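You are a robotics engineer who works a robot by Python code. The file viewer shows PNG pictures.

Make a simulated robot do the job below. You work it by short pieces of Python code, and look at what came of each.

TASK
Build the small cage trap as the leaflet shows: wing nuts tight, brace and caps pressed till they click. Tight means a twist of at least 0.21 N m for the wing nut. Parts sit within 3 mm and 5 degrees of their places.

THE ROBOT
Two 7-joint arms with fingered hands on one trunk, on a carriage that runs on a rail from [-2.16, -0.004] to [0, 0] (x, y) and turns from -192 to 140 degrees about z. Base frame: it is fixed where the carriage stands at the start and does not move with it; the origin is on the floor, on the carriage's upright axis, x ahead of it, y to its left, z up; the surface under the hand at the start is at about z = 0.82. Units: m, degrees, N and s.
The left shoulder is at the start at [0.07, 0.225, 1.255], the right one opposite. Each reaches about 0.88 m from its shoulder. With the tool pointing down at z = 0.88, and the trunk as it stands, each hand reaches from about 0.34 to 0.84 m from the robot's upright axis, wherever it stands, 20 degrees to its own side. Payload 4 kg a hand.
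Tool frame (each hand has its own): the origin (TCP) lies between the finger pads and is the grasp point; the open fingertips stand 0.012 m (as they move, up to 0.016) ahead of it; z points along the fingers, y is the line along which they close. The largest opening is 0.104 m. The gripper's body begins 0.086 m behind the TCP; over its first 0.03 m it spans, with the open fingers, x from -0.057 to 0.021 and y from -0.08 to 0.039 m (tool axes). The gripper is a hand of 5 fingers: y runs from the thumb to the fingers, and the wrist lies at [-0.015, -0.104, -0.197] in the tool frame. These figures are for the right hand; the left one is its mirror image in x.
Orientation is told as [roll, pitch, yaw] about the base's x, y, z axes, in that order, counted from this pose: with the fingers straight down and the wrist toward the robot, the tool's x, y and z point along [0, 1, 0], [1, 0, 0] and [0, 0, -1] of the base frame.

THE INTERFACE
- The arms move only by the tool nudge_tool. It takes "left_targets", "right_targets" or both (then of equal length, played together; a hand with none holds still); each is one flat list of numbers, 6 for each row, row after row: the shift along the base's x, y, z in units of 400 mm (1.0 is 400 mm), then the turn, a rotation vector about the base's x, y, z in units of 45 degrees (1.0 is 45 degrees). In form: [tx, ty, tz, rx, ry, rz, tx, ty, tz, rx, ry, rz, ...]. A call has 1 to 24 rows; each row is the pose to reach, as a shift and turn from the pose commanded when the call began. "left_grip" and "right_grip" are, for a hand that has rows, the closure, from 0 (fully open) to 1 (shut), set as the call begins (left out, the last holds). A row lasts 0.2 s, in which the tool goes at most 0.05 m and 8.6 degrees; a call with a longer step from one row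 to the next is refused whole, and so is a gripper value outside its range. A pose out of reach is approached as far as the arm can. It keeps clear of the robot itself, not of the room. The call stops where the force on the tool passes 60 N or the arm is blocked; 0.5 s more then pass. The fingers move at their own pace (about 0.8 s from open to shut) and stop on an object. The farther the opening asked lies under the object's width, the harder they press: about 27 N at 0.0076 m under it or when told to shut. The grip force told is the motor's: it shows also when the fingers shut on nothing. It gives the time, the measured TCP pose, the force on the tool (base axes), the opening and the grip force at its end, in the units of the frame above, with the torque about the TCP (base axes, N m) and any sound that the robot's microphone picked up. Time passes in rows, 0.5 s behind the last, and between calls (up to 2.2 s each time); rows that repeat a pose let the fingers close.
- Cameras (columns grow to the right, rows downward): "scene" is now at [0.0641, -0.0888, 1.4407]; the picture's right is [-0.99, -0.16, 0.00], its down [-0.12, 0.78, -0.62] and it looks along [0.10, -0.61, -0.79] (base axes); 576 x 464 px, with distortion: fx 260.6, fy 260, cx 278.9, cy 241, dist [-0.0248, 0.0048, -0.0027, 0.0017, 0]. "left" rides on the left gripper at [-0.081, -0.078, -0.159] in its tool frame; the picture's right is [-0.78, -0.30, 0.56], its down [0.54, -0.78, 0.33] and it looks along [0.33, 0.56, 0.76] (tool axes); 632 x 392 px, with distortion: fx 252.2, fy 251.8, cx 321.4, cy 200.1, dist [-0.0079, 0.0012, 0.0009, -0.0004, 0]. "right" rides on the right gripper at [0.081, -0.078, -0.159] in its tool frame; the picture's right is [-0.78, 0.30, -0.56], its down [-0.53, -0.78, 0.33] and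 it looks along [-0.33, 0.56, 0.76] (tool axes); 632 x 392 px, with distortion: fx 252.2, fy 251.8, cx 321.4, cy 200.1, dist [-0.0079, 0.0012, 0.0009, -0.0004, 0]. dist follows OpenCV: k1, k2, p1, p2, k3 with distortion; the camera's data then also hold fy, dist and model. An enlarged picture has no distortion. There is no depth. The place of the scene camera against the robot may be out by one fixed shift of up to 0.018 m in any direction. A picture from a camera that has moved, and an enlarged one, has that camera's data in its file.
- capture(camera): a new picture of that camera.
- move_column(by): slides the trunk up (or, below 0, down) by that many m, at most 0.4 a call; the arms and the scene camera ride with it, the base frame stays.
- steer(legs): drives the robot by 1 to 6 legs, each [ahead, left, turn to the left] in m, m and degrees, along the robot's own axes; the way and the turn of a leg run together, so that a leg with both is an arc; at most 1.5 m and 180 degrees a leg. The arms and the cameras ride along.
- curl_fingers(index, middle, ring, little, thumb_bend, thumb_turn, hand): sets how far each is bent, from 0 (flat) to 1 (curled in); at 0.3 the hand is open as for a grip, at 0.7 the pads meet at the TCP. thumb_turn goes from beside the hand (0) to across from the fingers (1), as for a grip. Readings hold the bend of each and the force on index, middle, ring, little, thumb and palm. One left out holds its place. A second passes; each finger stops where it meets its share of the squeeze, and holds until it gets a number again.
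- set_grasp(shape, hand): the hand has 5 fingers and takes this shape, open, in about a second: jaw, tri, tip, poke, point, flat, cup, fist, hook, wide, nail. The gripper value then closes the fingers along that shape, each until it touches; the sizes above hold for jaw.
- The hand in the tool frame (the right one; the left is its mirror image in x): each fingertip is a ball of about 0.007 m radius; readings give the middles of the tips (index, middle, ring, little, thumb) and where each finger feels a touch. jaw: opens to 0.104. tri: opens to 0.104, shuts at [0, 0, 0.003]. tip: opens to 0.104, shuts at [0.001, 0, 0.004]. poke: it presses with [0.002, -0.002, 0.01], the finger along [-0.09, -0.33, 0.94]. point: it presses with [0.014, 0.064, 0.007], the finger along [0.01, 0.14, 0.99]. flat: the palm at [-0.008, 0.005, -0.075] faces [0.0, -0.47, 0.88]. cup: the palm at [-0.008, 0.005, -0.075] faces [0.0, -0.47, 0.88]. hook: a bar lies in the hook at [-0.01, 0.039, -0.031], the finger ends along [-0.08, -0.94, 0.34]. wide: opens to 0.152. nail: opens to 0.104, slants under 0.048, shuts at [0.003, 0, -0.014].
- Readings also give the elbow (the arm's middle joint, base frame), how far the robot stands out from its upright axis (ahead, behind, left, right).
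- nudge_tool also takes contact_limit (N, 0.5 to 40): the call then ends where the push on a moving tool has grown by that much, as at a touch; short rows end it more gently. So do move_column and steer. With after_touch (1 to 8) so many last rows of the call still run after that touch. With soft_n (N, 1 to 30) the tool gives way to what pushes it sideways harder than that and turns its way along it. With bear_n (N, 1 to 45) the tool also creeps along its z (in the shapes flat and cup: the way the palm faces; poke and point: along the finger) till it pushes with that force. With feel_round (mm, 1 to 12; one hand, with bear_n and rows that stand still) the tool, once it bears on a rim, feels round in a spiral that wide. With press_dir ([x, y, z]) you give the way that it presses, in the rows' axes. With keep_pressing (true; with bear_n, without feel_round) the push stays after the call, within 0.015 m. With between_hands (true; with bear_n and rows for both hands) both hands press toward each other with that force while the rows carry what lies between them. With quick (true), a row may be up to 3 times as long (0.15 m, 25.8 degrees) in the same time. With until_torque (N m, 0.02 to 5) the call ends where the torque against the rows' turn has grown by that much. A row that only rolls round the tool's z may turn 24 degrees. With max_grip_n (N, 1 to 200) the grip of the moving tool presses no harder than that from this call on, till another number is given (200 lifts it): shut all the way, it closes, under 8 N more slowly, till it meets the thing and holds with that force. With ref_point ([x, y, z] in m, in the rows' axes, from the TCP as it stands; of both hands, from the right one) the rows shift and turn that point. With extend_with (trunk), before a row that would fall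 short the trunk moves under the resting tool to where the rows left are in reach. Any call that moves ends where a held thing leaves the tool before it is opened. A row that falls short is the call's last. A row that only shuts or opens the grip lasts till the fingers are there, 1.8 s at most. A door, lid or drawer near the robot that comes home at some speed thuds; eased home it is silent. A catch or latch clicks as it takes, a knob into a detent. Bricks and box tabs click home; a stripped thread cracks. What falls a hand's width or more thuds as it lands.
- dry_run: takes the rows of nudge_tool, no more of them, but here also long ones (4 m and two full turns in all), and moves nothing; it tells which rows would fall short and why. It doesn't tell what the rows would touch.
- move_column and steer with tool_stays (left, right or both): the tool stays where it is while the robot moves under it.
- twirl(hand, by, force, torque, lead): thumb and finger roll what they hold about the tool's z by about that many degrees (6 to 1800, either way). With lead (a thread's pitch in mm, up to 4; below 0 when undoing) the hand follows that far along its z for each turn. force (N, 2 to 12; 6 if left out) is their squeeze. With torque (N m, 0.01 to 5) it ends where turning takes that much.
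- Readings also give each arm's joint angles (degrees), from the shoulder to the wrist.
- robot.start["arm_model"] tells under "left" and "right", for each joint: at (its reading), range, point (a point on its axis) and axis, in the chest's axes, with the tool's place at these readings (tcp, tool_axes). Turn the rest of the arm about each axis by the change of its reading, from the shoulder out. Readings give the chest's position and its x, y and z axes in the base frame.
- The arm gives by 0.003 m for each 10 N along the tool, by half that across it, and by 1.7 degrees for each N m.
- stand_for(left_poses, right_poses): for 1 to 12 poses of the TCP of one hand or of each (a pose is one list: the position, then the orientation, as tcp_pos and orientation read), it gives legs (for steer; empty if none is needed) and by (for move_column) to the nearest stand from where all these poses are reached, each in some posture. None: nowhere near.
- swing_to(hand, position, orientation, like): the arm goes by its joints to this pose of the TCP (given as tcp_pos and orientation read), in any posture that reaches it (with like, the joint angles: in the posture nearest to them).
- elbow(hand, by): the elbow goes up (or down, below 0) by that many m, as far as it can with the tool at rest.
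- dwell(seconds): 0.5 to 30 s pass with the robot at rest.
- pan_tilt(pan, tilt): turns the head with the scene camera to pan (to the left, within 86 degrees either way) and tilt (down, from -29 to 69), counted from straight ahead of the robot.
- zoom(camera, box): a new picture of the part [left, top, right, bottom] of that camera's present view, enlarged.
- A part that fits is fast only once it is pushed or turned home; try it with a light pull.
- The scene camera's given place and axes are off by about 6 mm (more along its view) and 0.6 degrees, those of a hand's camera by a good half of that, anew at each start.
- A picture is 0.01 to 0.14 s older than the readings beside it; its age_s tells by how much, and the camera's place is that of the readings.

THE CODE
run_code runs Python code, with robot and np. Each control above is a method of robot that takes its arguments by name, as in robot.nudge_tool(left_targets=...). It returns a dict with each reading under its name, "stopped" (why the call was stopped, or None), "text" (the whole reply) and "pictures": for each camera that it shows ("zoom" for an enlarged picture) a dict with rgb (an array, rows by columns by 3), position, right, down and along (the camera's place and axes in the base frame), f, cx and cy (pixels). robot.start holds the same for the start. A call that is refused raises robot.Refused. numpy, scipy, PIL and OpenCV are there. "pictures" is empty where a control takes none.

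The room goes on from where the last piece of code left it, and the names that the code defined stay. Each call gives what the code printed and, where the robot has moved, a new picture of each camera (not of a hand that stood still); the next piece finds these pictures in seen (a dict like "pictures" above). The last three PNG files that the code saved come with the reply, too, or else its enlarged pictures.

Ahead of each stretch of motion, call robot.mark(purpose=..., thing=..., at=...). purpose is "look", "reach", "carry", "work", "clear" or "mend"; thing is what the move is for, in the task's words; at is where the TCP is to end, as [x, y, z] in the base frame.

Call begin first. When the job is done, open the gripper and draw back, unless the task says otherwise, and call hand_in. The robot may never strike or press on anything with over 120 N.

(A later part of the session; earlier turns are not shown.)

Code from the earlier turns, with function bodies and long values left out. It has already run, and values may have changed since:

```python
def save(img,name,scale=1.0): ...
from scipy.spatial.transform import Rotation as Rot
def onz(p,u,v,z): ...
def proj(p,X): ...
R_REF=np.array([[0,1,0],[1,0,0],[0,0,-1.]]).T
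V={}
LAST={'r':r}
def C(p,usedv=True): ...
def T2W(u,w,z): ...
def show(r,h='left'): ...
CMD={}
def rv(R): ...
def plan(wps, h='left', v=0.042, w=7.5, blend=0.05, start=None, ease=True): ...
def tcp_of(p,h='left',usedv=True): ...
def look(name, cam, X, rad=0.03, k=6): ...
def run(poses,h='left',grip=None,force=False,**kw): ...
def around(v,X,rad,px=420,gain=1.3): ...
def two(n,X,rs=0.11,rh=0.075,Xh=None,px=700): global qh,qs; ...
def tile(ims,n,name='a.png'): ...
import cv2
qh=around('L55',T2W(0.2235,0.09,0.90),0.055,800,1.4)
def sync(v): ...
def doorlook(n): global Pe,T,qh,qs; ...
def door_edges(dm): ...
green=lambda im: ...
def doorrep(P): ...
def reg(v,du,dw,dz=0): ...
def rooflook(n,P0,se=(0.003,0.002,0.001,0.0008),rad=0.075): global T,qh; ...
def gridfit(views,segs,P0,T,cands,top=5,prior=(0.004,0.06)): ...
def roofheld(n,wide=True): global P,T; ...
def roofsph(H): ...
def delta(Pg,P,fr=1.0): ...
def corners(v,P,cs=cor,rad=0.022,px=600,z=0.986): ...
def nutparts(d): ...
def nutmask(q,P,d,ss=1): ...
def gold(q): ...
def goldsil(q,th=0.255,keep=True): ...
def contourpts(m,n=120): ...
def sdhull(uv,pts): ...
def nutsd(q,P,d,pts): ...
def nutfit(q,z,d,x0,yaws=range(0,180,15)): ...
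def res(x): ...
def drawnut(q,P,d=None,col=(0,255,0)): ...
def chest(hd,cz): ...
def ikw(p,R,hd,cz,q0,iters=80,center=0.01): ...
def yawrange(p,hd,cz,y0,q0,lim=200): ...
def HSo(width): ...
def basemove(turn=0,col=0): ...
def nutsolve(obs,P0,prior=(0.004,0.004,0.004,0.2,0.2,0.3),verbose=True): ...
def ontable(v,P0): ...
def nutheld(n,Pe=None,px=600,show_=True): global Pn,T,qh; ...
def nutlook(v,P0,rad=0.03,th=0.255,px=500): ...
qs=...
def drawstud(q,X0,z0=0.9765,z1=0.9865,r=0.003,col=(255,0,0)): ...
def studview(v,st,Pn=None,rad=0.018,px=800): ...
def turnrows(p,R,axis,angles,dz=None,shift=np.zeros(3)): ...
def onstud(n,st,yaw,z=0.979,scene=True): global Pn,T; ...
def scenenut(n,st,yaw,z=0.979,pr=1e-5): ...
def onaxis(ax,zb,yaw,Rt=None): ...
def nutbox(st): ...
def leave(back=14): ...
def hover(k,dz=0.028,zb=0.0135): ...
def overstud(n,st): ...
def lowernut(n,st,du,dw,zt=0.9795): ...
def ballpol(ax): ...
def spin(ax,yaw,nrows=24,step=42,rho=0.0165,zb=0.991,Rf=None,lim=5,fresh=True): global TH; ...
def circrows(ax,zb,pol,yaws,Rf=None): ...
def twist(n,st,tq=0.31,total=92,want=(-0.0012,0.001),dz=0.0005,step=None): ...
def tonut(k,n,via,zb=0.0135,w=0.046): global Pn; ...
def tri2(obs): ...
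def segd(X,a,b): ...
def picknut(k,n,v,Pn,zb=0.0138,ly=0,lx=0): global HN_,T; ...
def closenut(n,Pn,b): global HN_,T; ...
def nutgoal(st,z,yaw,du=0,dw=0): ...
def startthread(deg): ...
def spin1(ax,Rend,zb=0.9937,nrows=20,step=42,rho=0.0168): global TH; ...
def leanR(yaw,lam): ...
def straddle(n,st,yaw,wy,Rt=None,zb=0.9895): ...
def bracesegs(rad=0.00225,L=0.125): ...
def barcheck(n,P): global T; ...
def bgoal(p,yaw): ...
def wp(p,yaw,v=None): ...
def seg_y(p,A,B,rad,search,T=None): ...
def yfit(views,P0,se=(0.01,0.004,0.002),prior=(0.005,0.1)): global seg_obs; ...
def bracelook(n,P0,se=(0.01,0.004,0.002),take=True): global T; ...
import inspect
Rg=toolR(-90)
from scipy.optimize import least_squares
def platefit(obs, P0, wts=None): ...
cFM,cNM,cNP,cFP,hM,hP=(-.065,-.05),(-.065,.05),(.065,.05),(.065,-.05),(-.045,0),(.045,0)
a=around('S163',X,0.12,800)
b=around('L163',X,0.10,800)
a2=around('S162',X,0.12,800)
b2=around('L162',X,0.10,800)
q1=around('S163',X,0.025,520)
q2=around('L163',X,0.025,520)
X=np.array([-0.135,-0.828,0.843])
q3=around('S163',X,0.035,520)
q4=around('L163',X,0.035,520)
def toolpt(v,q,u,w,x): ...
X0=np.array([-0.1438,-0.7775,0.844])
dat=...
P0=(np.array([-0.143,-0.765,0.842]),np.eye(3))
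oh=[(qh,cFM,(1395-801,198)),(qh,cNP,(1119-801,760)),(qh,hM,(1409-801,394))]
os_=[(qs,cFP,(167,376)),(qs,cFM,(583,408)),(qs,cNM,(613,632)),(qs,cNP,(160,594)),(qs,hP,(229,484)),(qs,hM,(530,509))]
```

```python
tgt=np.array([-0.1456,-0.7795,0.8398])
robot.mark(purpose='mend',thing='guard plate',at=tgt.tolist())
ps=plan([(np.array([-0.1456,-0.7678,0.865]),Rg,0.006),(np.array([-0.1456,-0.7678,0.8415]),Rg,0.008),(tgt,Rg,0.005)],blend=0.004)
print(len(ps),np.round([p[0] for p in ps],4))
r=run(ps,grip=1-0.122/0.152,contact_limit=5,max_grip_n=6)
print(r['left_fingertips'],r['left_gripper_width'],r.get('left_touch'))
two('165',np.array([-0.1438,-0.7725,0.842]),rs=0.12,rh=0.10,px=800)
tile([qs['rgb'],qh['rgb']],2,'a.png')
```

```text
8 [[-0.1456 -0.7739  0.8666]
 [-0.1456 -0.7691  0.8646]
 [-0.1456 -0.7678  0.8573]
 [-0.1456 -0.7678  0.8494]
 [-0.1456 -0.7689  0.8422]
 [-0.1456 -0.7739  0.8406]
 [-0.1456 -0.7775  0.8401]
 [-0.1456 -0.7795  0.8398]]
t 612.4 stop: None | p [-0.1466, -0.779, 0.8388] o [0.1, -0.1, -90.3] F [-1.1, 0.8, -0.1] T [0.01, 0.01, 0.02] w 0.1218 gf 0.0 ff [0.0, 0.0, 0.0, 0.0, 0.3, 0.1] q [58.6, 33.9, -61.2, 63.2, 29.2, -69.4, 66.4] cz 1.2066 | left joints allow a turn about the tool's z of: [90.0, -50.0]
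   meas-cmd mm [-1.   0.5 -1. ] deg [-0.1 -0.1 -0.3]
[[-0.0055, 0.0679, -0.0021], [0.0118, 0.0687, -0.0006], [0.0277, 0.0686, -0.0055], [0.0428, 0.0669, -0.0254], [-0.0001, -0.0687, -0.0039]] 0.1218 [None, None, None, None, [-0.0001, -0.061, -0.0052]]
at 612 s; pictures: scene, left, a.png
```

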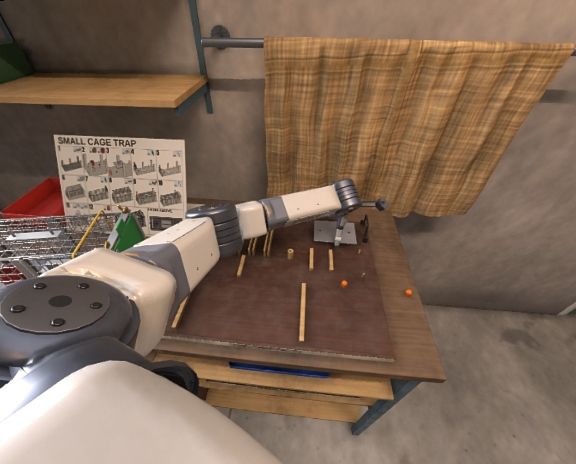

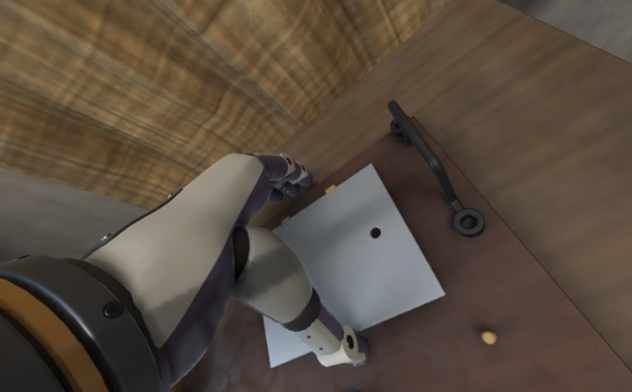

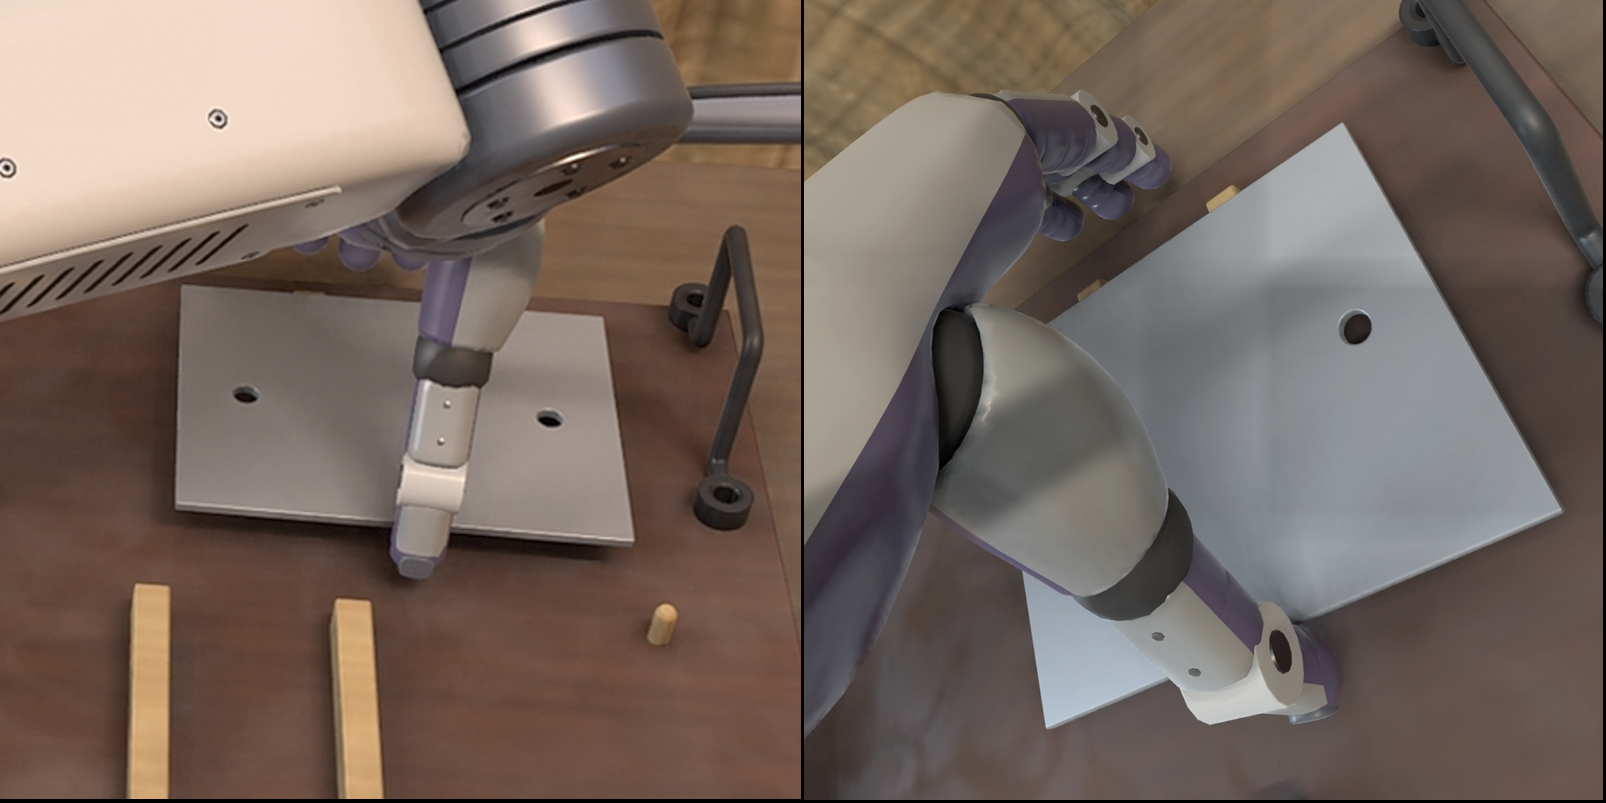

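```python
p0=CMD['left'][0]+[0,0,0.0012]
r=run([(p0,Rg)]*5,grip=0.55,max_grip_n=6)
print(r['left_fingertips'],r['left_gripper_width'],r.get('left_touch'))
two('166',np.array([-0.1438,-0.7785,0.842]),rs=0.12,rh=0.10,px=800)
tile([qs['rgb'],qh['rgb']],2,'a.png')
```

```text
t 613.9 stop: None | p [-0.1449, -0.7795, 0.8412] o [0.0, 0.0, -90.3] F [-0.4, -0.5, 2.2] T [0.12, -0.03, 0.02] w 0.0995 gf 5.8 ff [4.3, 1.3, 1.5, 0.0, 6.7, 0.0] q [58.6, 34.1, -61.1, 63.7, 29.3, -69.7, 66.4] cz 1.2066 | left joints allow a turn about the tool's z of: [90.0, -50.0]
   meas-cmd mm [0.7 0.  0.2] deg [ 0.   0.  -0.3]
[[-0.0062, 0.0509, 0.0039], [0.0108, 0.0503, 0.0043], [0.0277, 0.0501, -0.0001], [0.0413, 0.0462, -0.014], [-0.0005, -0.0602, 0.0012]] 0.0995 [[-0.0059, 0.046, -0.0006], [0.0101, 0.0468, 0.0033], [0.0281, 0.0465, -0.0005], None, [-0.0007, -0.0533, -0.0023]]
at 614 s; pictures: scene, left, a.png
```

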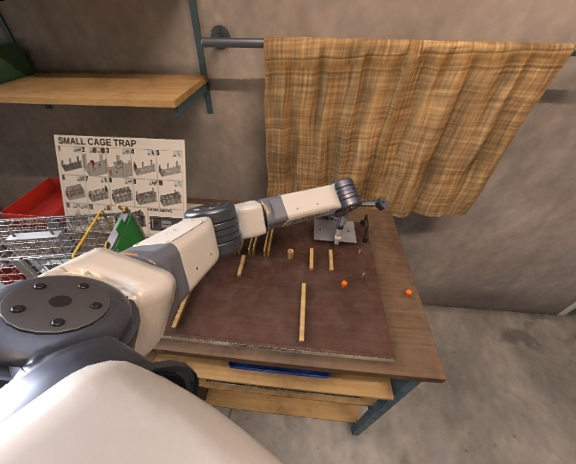

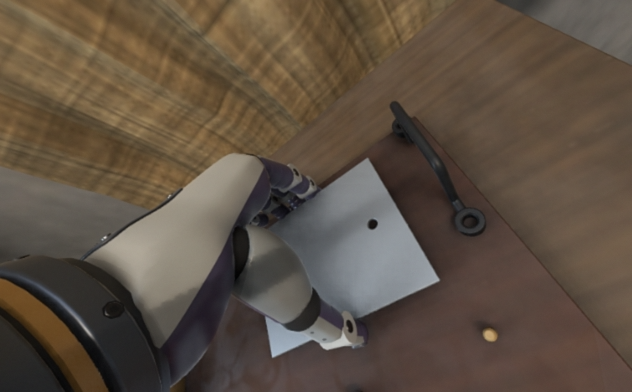

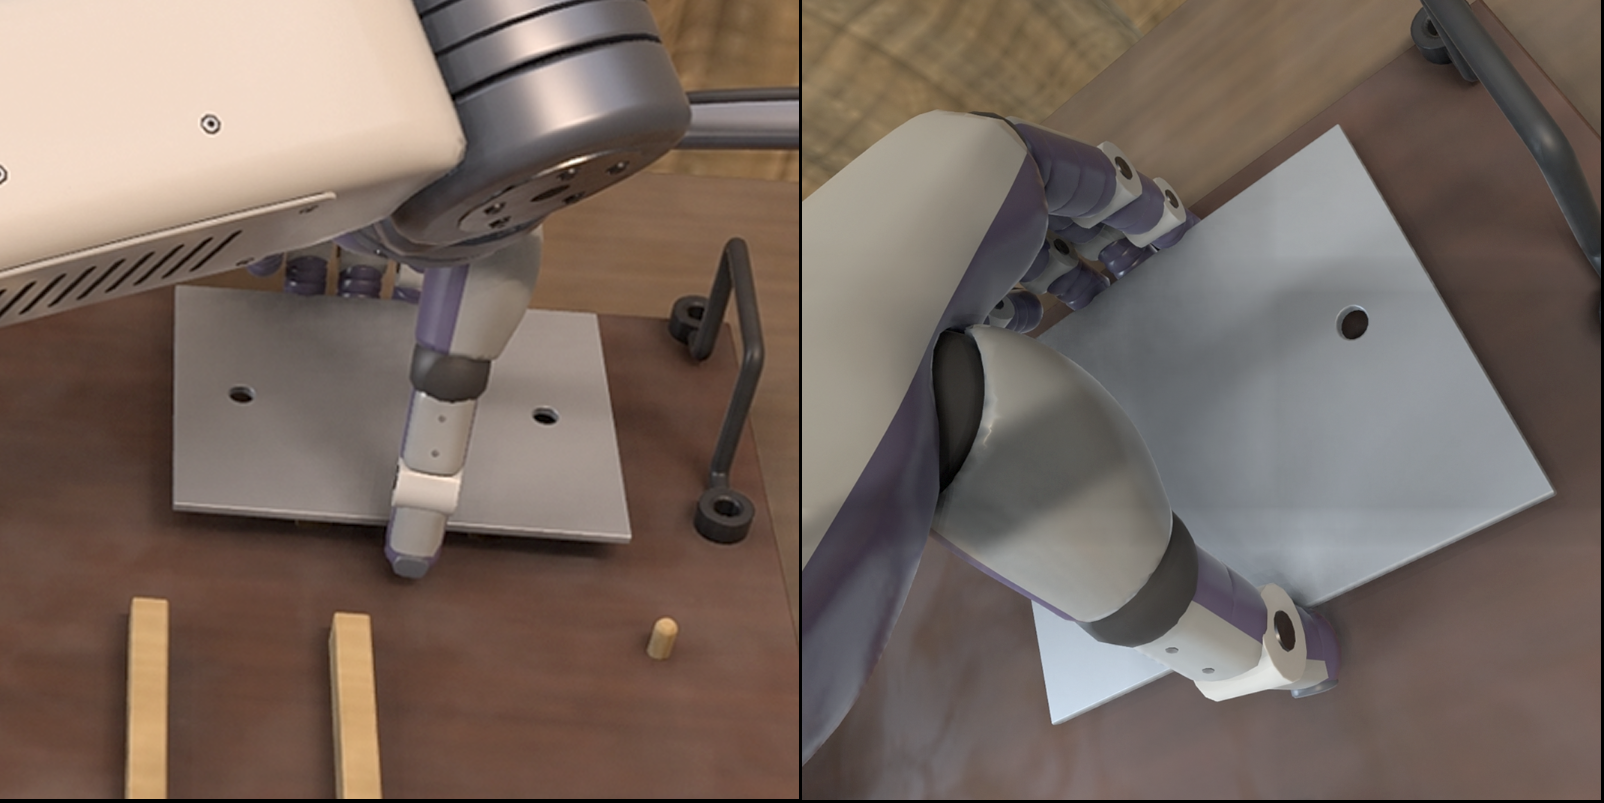

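```python
robot.mark(purpose='carry',thing='guard plate',at=T2W(0,0,0.987).tolist())
p0=CMD['left'][0]
r=run([(p0+[0,0,z],Rg) for z in (0.002,0.005,0.008)])
print(r['left_fingertips'],r['left_gripper_width'],r.get('left_touch'))
two('167',np.array([-0.1438,-0.7785,0.850]),rs=0.12,rh=0.10,px=800)
tile([qs['rgb'],qh['rgb']],2,'a.png')
```

```text
t 615.0 stop: None | p [-0.1449, -0.7787, 0.8485] o [0.0, -0.1, -90.0] F [-0.1, -1.3, -0.6] T [0.02, 0.02, 0.01] w 0.0987 gf 6.6 ff [3.8, 1.1, 1.3, 0.0, 6.0, 0.1] q [58.9, 34.6, -60.9, 64.8, 29.4, -70.7, 66.4] cz 1.2066 | left joints allow a turn about the tool's z of: [90.0, -50.0]
   meas-cmd mm [ 0.7  0.8 -0.5] deg [-0.1 -0.  -0. ]
[[-0.0062, 0.0509, 0.0039], [0.0108, 0.0503, 0.0043], [0.0277, 0.0501, -0.0001], [0.0413, 0.0462, -0.014], [-0.0003, -0.0599, 0.0015]] 0.0987 [[-0.0055, 0.0462, -0.0003], [0.0111, 0.0463, -0.0001], [0.0283, 0.0459, 0.0004], None, [-0.0005, -0.0543, 0.0003]]
at 615 s; pictures: scene, left, a.png
```

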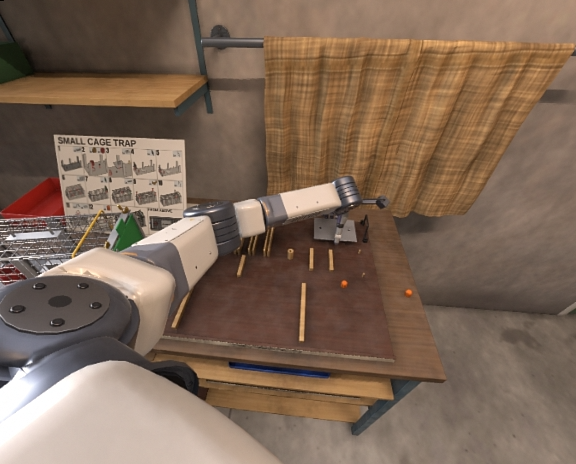

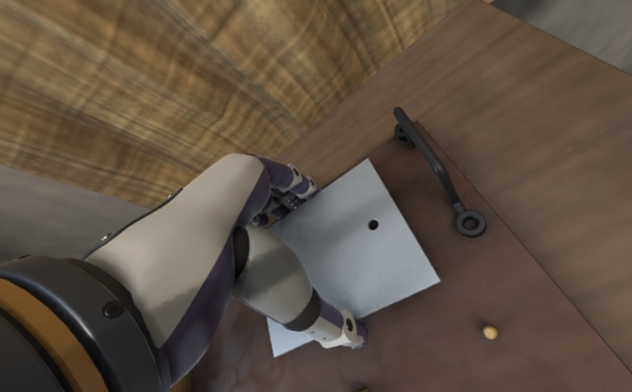

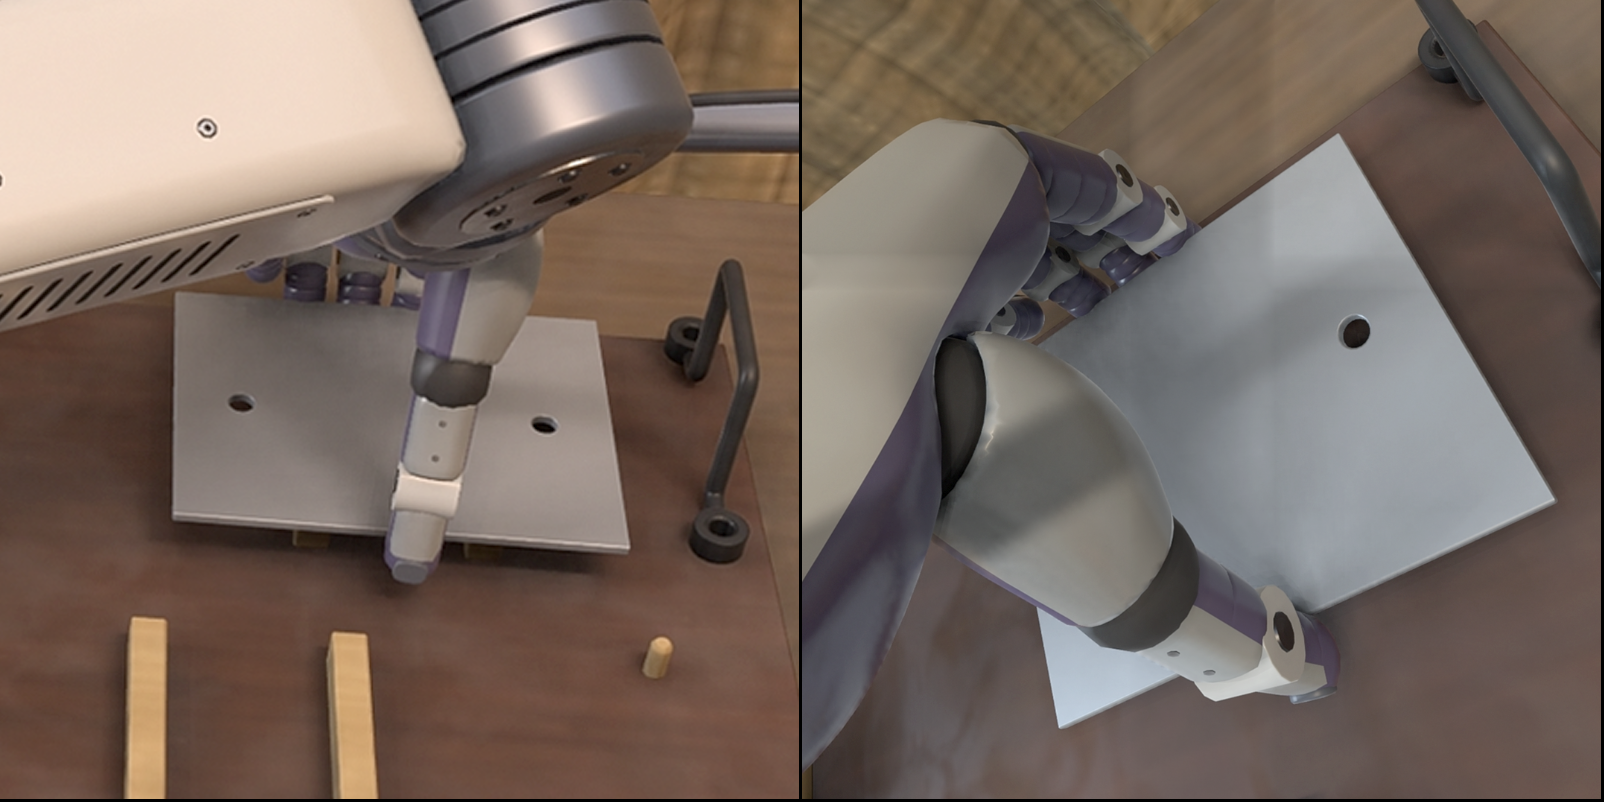

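```python
def toolview(v,half=0.08,res=0.0002,z=0.0,c=(0,0)):
    # plate plane in tool frame
    p,R=tcp_of(v);q=C(v);n=int(2*half/res)
    xs=c[0]+(np.arange(n)-n/2)*res;ys=c[1]-(np.arange(n)-n/2)*res
    XX,YY=np.meshgrid(xs,ys);P=p+np.stack([XX,YY,np.full_like(XX,z)],-1).reshape(-1,3)@R.T
    uv=proj(q,P).reshape(n,n,2).astype(np.float32)
    return cv2.remap(q['rgb'],uv[...,0],uv[...,1],cv2.INTER_CUBIC)
r=robot.dwell(seconds=4);LAST['r']=r;show(r,'left')
print(r['left_fingertips'],r['left_gripper_width'],r.get('left_touch'))
two('168',np.array([-0.1438,-0.7785,0.850]),rs=0.12,rh=0.10,px=800)
def shift(a,b,box):
    A=cv2.cvtColor(a[box[1]:box[3],box[0]:box[2]],cv2.COLOR_RGB2GRAY).astype(np.float32);B=cv2.cvtColor(b[box[1]:box[3],box[0]:box[2]],cv2.COLOR_RGB2GRAY).astype(np.float32)
    W=np.eye(2,3,dtype=np.float32);cv2.findTransformECC(A,B,W,cv2.MOTION_TRANSLATION,(3,100,1e-5),None,5);return np.round(W[:,2]*0.2,2)
tv=[toolview(v) for v in('L166','L167','L168')]
def cb(x,y,h=40):u=int(400+x/0.0002);v=int(400-y/0.0002);return [u-h,v-h,u+h,v+h]
for i in (0,1):
    print([shift(tv[i],tv[i+1],cb(*c)) for c in [(-0.061,0.046),(-0.061,-0.054),(0.069,-0.054),(-0.041,-0.004)]])
tile(tv[1:],2,'a.png')
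```

```text
t 619.0 stop: None | p [-0.1465, -0.7788, 0.8527] o [0.0, 0.1, -90.1] F [-0.4, -0.7, 4.9] T [0.23, -0.06, 0.01] w 0.0753 gf 6.1 ff [3.2, 0.2, 0.0, 0.9, 5.3, 0.0] q [59.3, 34.5, -60.7, 64.6, 29.9, -71.0, 65.8] cz 1.2065 | 
[[-0.0057, 0.0383, 0.0036], [0.0108, 0.038, 0.0044], [0.028, 0.0479, 0.0004], [0.0419, 0.036, -0.0118], [-0.0007, -0.0496, 0.0046]] 0.0753 [[-0.006, 0.0357, -0.0036], None, None, [0.0416, 0.0372, -0.0075], [-0.0003, -0.0478, 0.0102]]
[array([-0.03,  0.42], dtype=float32), array([-0.17,  0.46], dtype=float32), array([-1.63,  0.36], dtype=float32), array([-0.28,  0.7 ], dtype=float32)]
Traceback (most recent call last):
  File "code303", line 18, in <module>
    print([shift(tv[i],tv[i+1],cb(*c)) for c in [(-0.061,0.046),(-0.061,-0.054),(0.069,-0.054),(-0.041,-0.004)]])
           ~~~~~^^^^^^^^^^^^^^^^^^^^^^
  File "code303", line 14, in shift
    W=np.eye(2,3,dtype=np.float32);cv2.findTransformECC(A,B,W,cv2.MOTION_TRANSLATION,(3,100,1e-5),None,5);return np.round(W[:,2]*0.2,2)
                                   ~~~~~~~~~~~~~~~~~~~~^^^^^^^^^^^^^^^^^^^^^^^^^^^^^^^^^^^^^^^^^^^^^^^^^^
cv2.error: OpenCV(4.12.0) /io/opencv/modules/video/src/ecc.cpp:589: error: (-7:Iterations do not converge) The algorithm stopped before its convergence. The correlation is going to be minimized. Images may be uncorrelated or non-overlapped in function 'findTransformECC'
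at 619 s; pictures: scene, left
```

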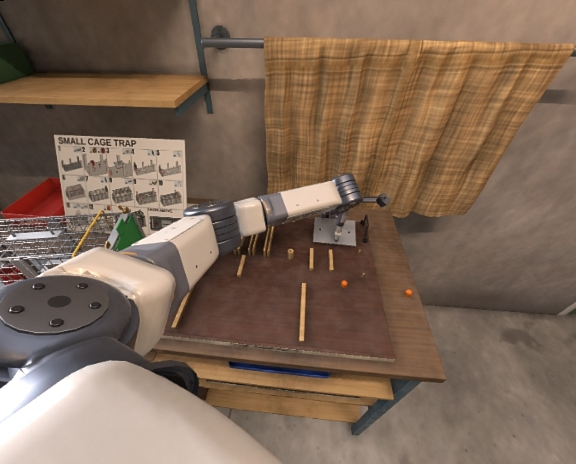

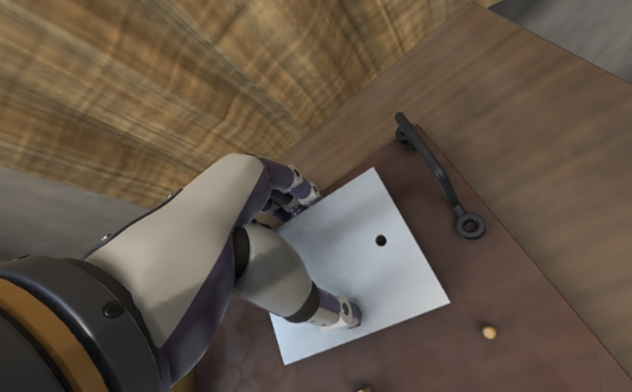

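```python
tile([qs['rgb'],qh['rgb']],2,'a.png')
look('R168','right',np.array(LAST['r']['right_tcp_pos']),0.09,4)
qr=around('R168',np.array(LAST['r']['right_tcp_pos']),0.09,800)
X=np.array([-0.1456,-0.722,0.848])
tile([around('L166',X,0.03,520)['rgb'],around('L167',X+[0,0,0.007],0.03,520)['rgb'],around('L165',X+[0,0.006,0],0.03,520)['rgb']],3,'b.png')
save(qr['rgb'],'c.png')
```

```text
at 619 s; pictures: a.png, b.png, c.png
```

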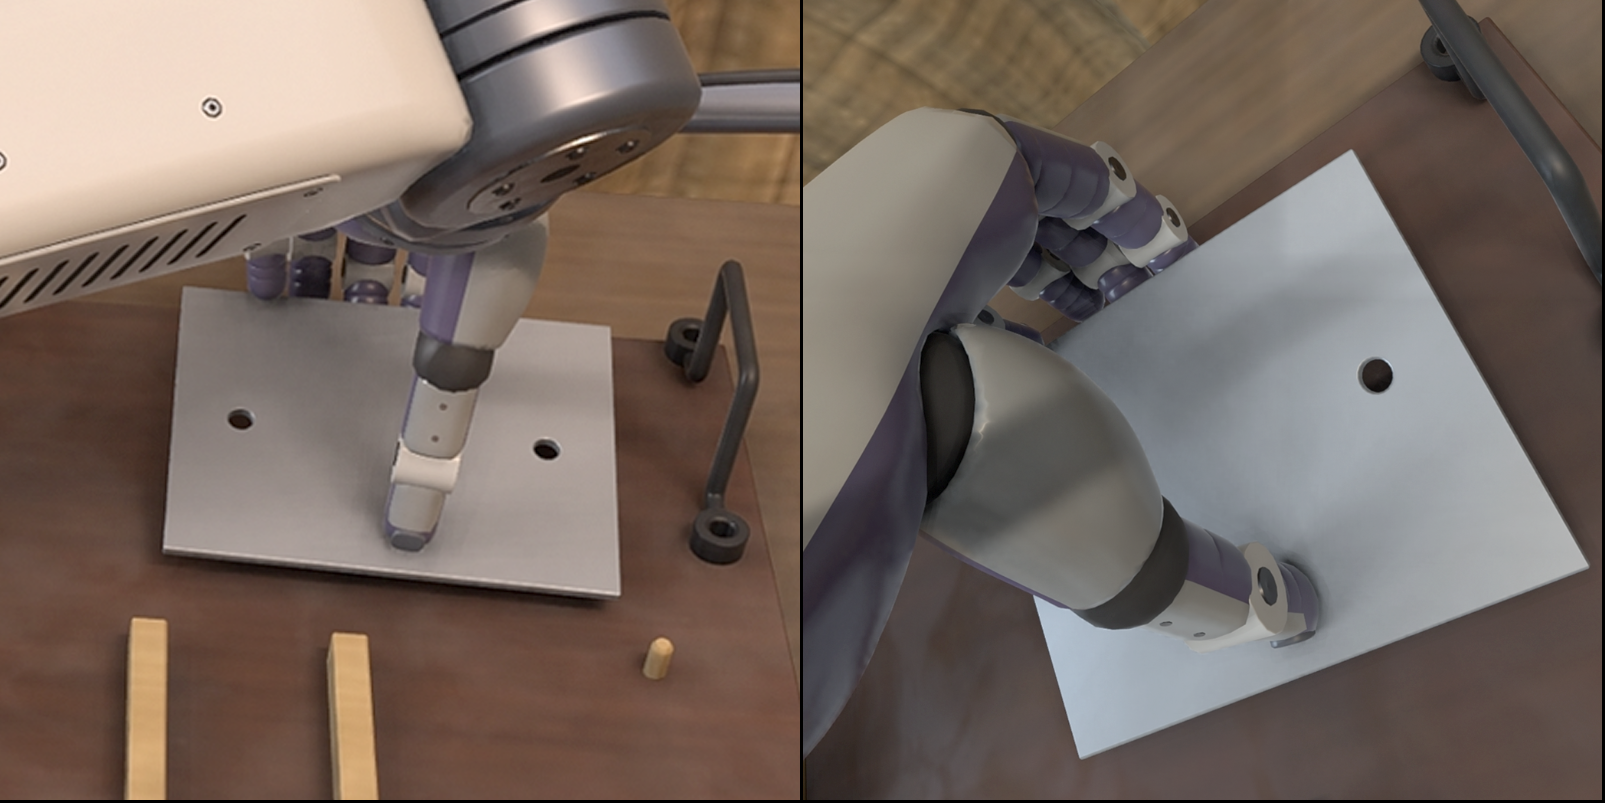

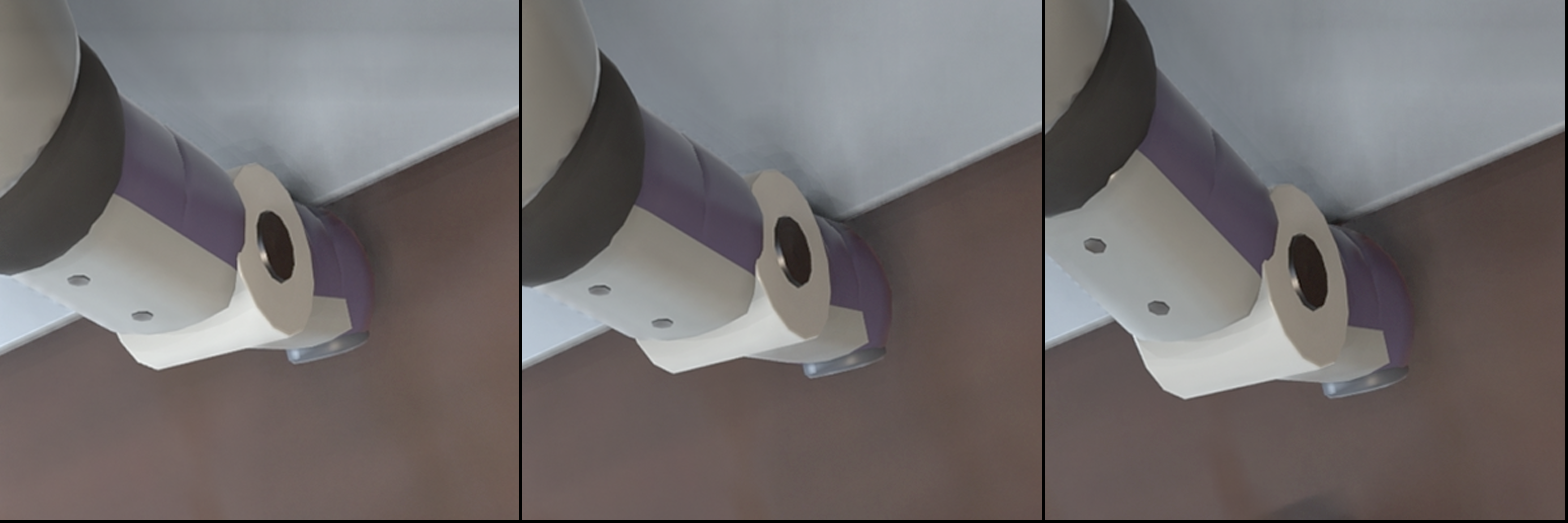

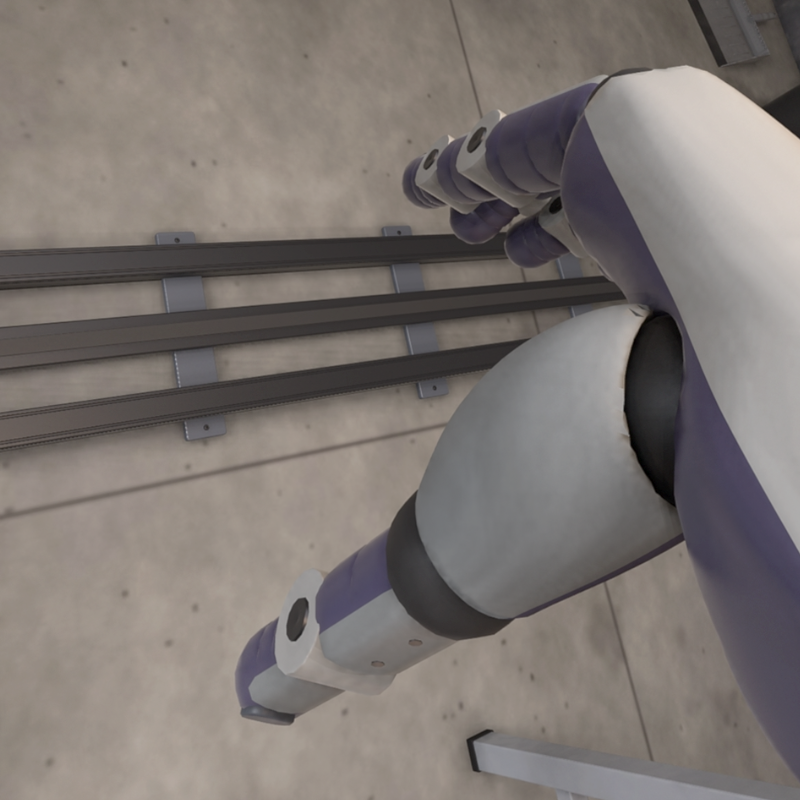

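```python
P0=(np.array([-0.143,-0.765,0.848]),np.eye(3))
oh=[(qh,cFM,(1353-803,150)),(qh,cNP,(1080-803,758)),(qh,hM,(1375.5-803,375)),(qh,cNM,(1588-803,566))]
os_=[(qs,cFP,(183,288)),(qs,cFM,(610,327)),(qs,cNM,(620,593)),(qs,cNP,(164,548)),(qs,hP,(241,419)),(qs,hM,(546,449))]
for o in (oh,os_):
    P,e=platefit(o,P0);print(np.round(P[0],4),np.round(np.degrees(rv(P[1])),1),e)
def sideview(v,h='left',x=-0.0085,y0=-0.1,y1=0.1,z0=-0.05,z1=0.02,res=0.00015):
    p,R=tcp_of(v,h);q=C(v)
    ys=np.arange(y0,y1,res);zs=np.arange(z0,z1,res);YY,ZZ=np.meshgrid(ys,zs)
    P=p+np.stack([np.full_like(YY,x if h=='left' else -x),YY,ZZ],-1).reshape(-1,3)@R.T
    uv=proj(q,P).reshape(len(zs),len(ys),2).astype(np.float32)
    im=cv2.remap(q['rgb'],uv[...,0],uv[...,1],cv2.INTER_CUBIC)
    im=np.clip(255*(im/255.)**(1/1.4),0,255).astype(np.uint8)
    for yy in np.arange(np.ceil(y0*100)/100,y1,0.01): cv2.line(im,(int((yy-y0)/res),0),(int((yy-y0)/res),12),(255,255,0),1);cv2.putText(im,'%d'%round(yy*1000),(int((yy-y0)/res)-12,26),0,0.4,(255,255,0),1)
    for t in V[v]['rd'][h+'_fingertips']:
        cv2.circle(im,(int((t[1]-y0)/res),int((t[2]-z0)/res)),2,(0,255,0),-1)
    cv2.putText(im,v,(5,im.shape[0]-8),0,0.6,(255,255,255),2)
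    return im
ims=[sideview(v,y0=-0.095,y1=-0.03) for v in('L162','L165','L163','L166','L167','L164','L168')]+[sideview('R168','right',y0=-0.095,y1=-0.03)]
tile(ims,4,'a.png')
```

```text
[-0.1403 -0.765   0.8473] [-10.4  -0.5  -2. ] [-0.1  0.1 -0.  -0.1 -0.  -0.1  0.1  0. ]
[-0.1415 -0.7673  0.8463] [-10.4   0.1  -2. ] [ 0.5 -0.1 -0.5 -0.2  0.3  0.3 -0.3 -0.4 -0.1  0.7  0.1 -0.2]
Traceback (most recent call last):
  File "code305", line 19, in <module>
    ims=[sideview(v,y0=-0.095,y1=-0.03) for v in('L162','L165','L163','L166','L167','L164','L168')]+[sideview('R168','right',y0=-0.095,y1=-0.03)]
                                                                                                     ~~~~~~~~^^^^^^^^^^^^^^^^^^^^^^^^^^^^^^^^^^^
  File "code305", line 8, in sideview
    p,R=tcp_of(v,h);q=C(v)
        ~~~~~~^^^^^
  File "code23", line 6, in tcp_of
    Rc=np.array([p['right'],p['down'],p['along']]).T;U,_,Wt=np.linalg.svd(Rc);R=U@Wt@MR[h].T;t=p['position']-R@MT[h]
                                                                                     ~~^^^
KeyError: 'right'
at 619 s; pictures: none, as the robot has not moved
```

```python
def tcpR(v):
    rd=V[v]['rd'];o=rd['right_orientation']
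    return np.array(rd['right_tcp_pos']),Rot.from_euler('xyz',o,degrees=True).as_matrix()@R_REF
_t=tcp_of
def tcp_any(v,h): return _t(v) if h=='left' else tcpR(v)
src=inspect.getsource(sideview).replace('tcp_of(v,h)','tcp_any(v,h)');exec(src)
ims=[sideview(v,y0=-0.095,y1=-0.03) for v in('L162','L165','L163','L166','L167','L164','L168')]+[sideview('R168','right',y0=-0.095,y1=-0.03)]
tile(ims,4,'a.png')
ims=[sideview(v,x=-0.0135,y0=0.02,y1=0.085) for v in('L162','L165','L163','L166','L167','L164','L168')]+[sideview('R168','right',x=-0.0135,y0=0.02,y1=0.085)]
tile(ims,4,'b.png')
```

```text
at 619 s; pictures: a.png, b.png
```

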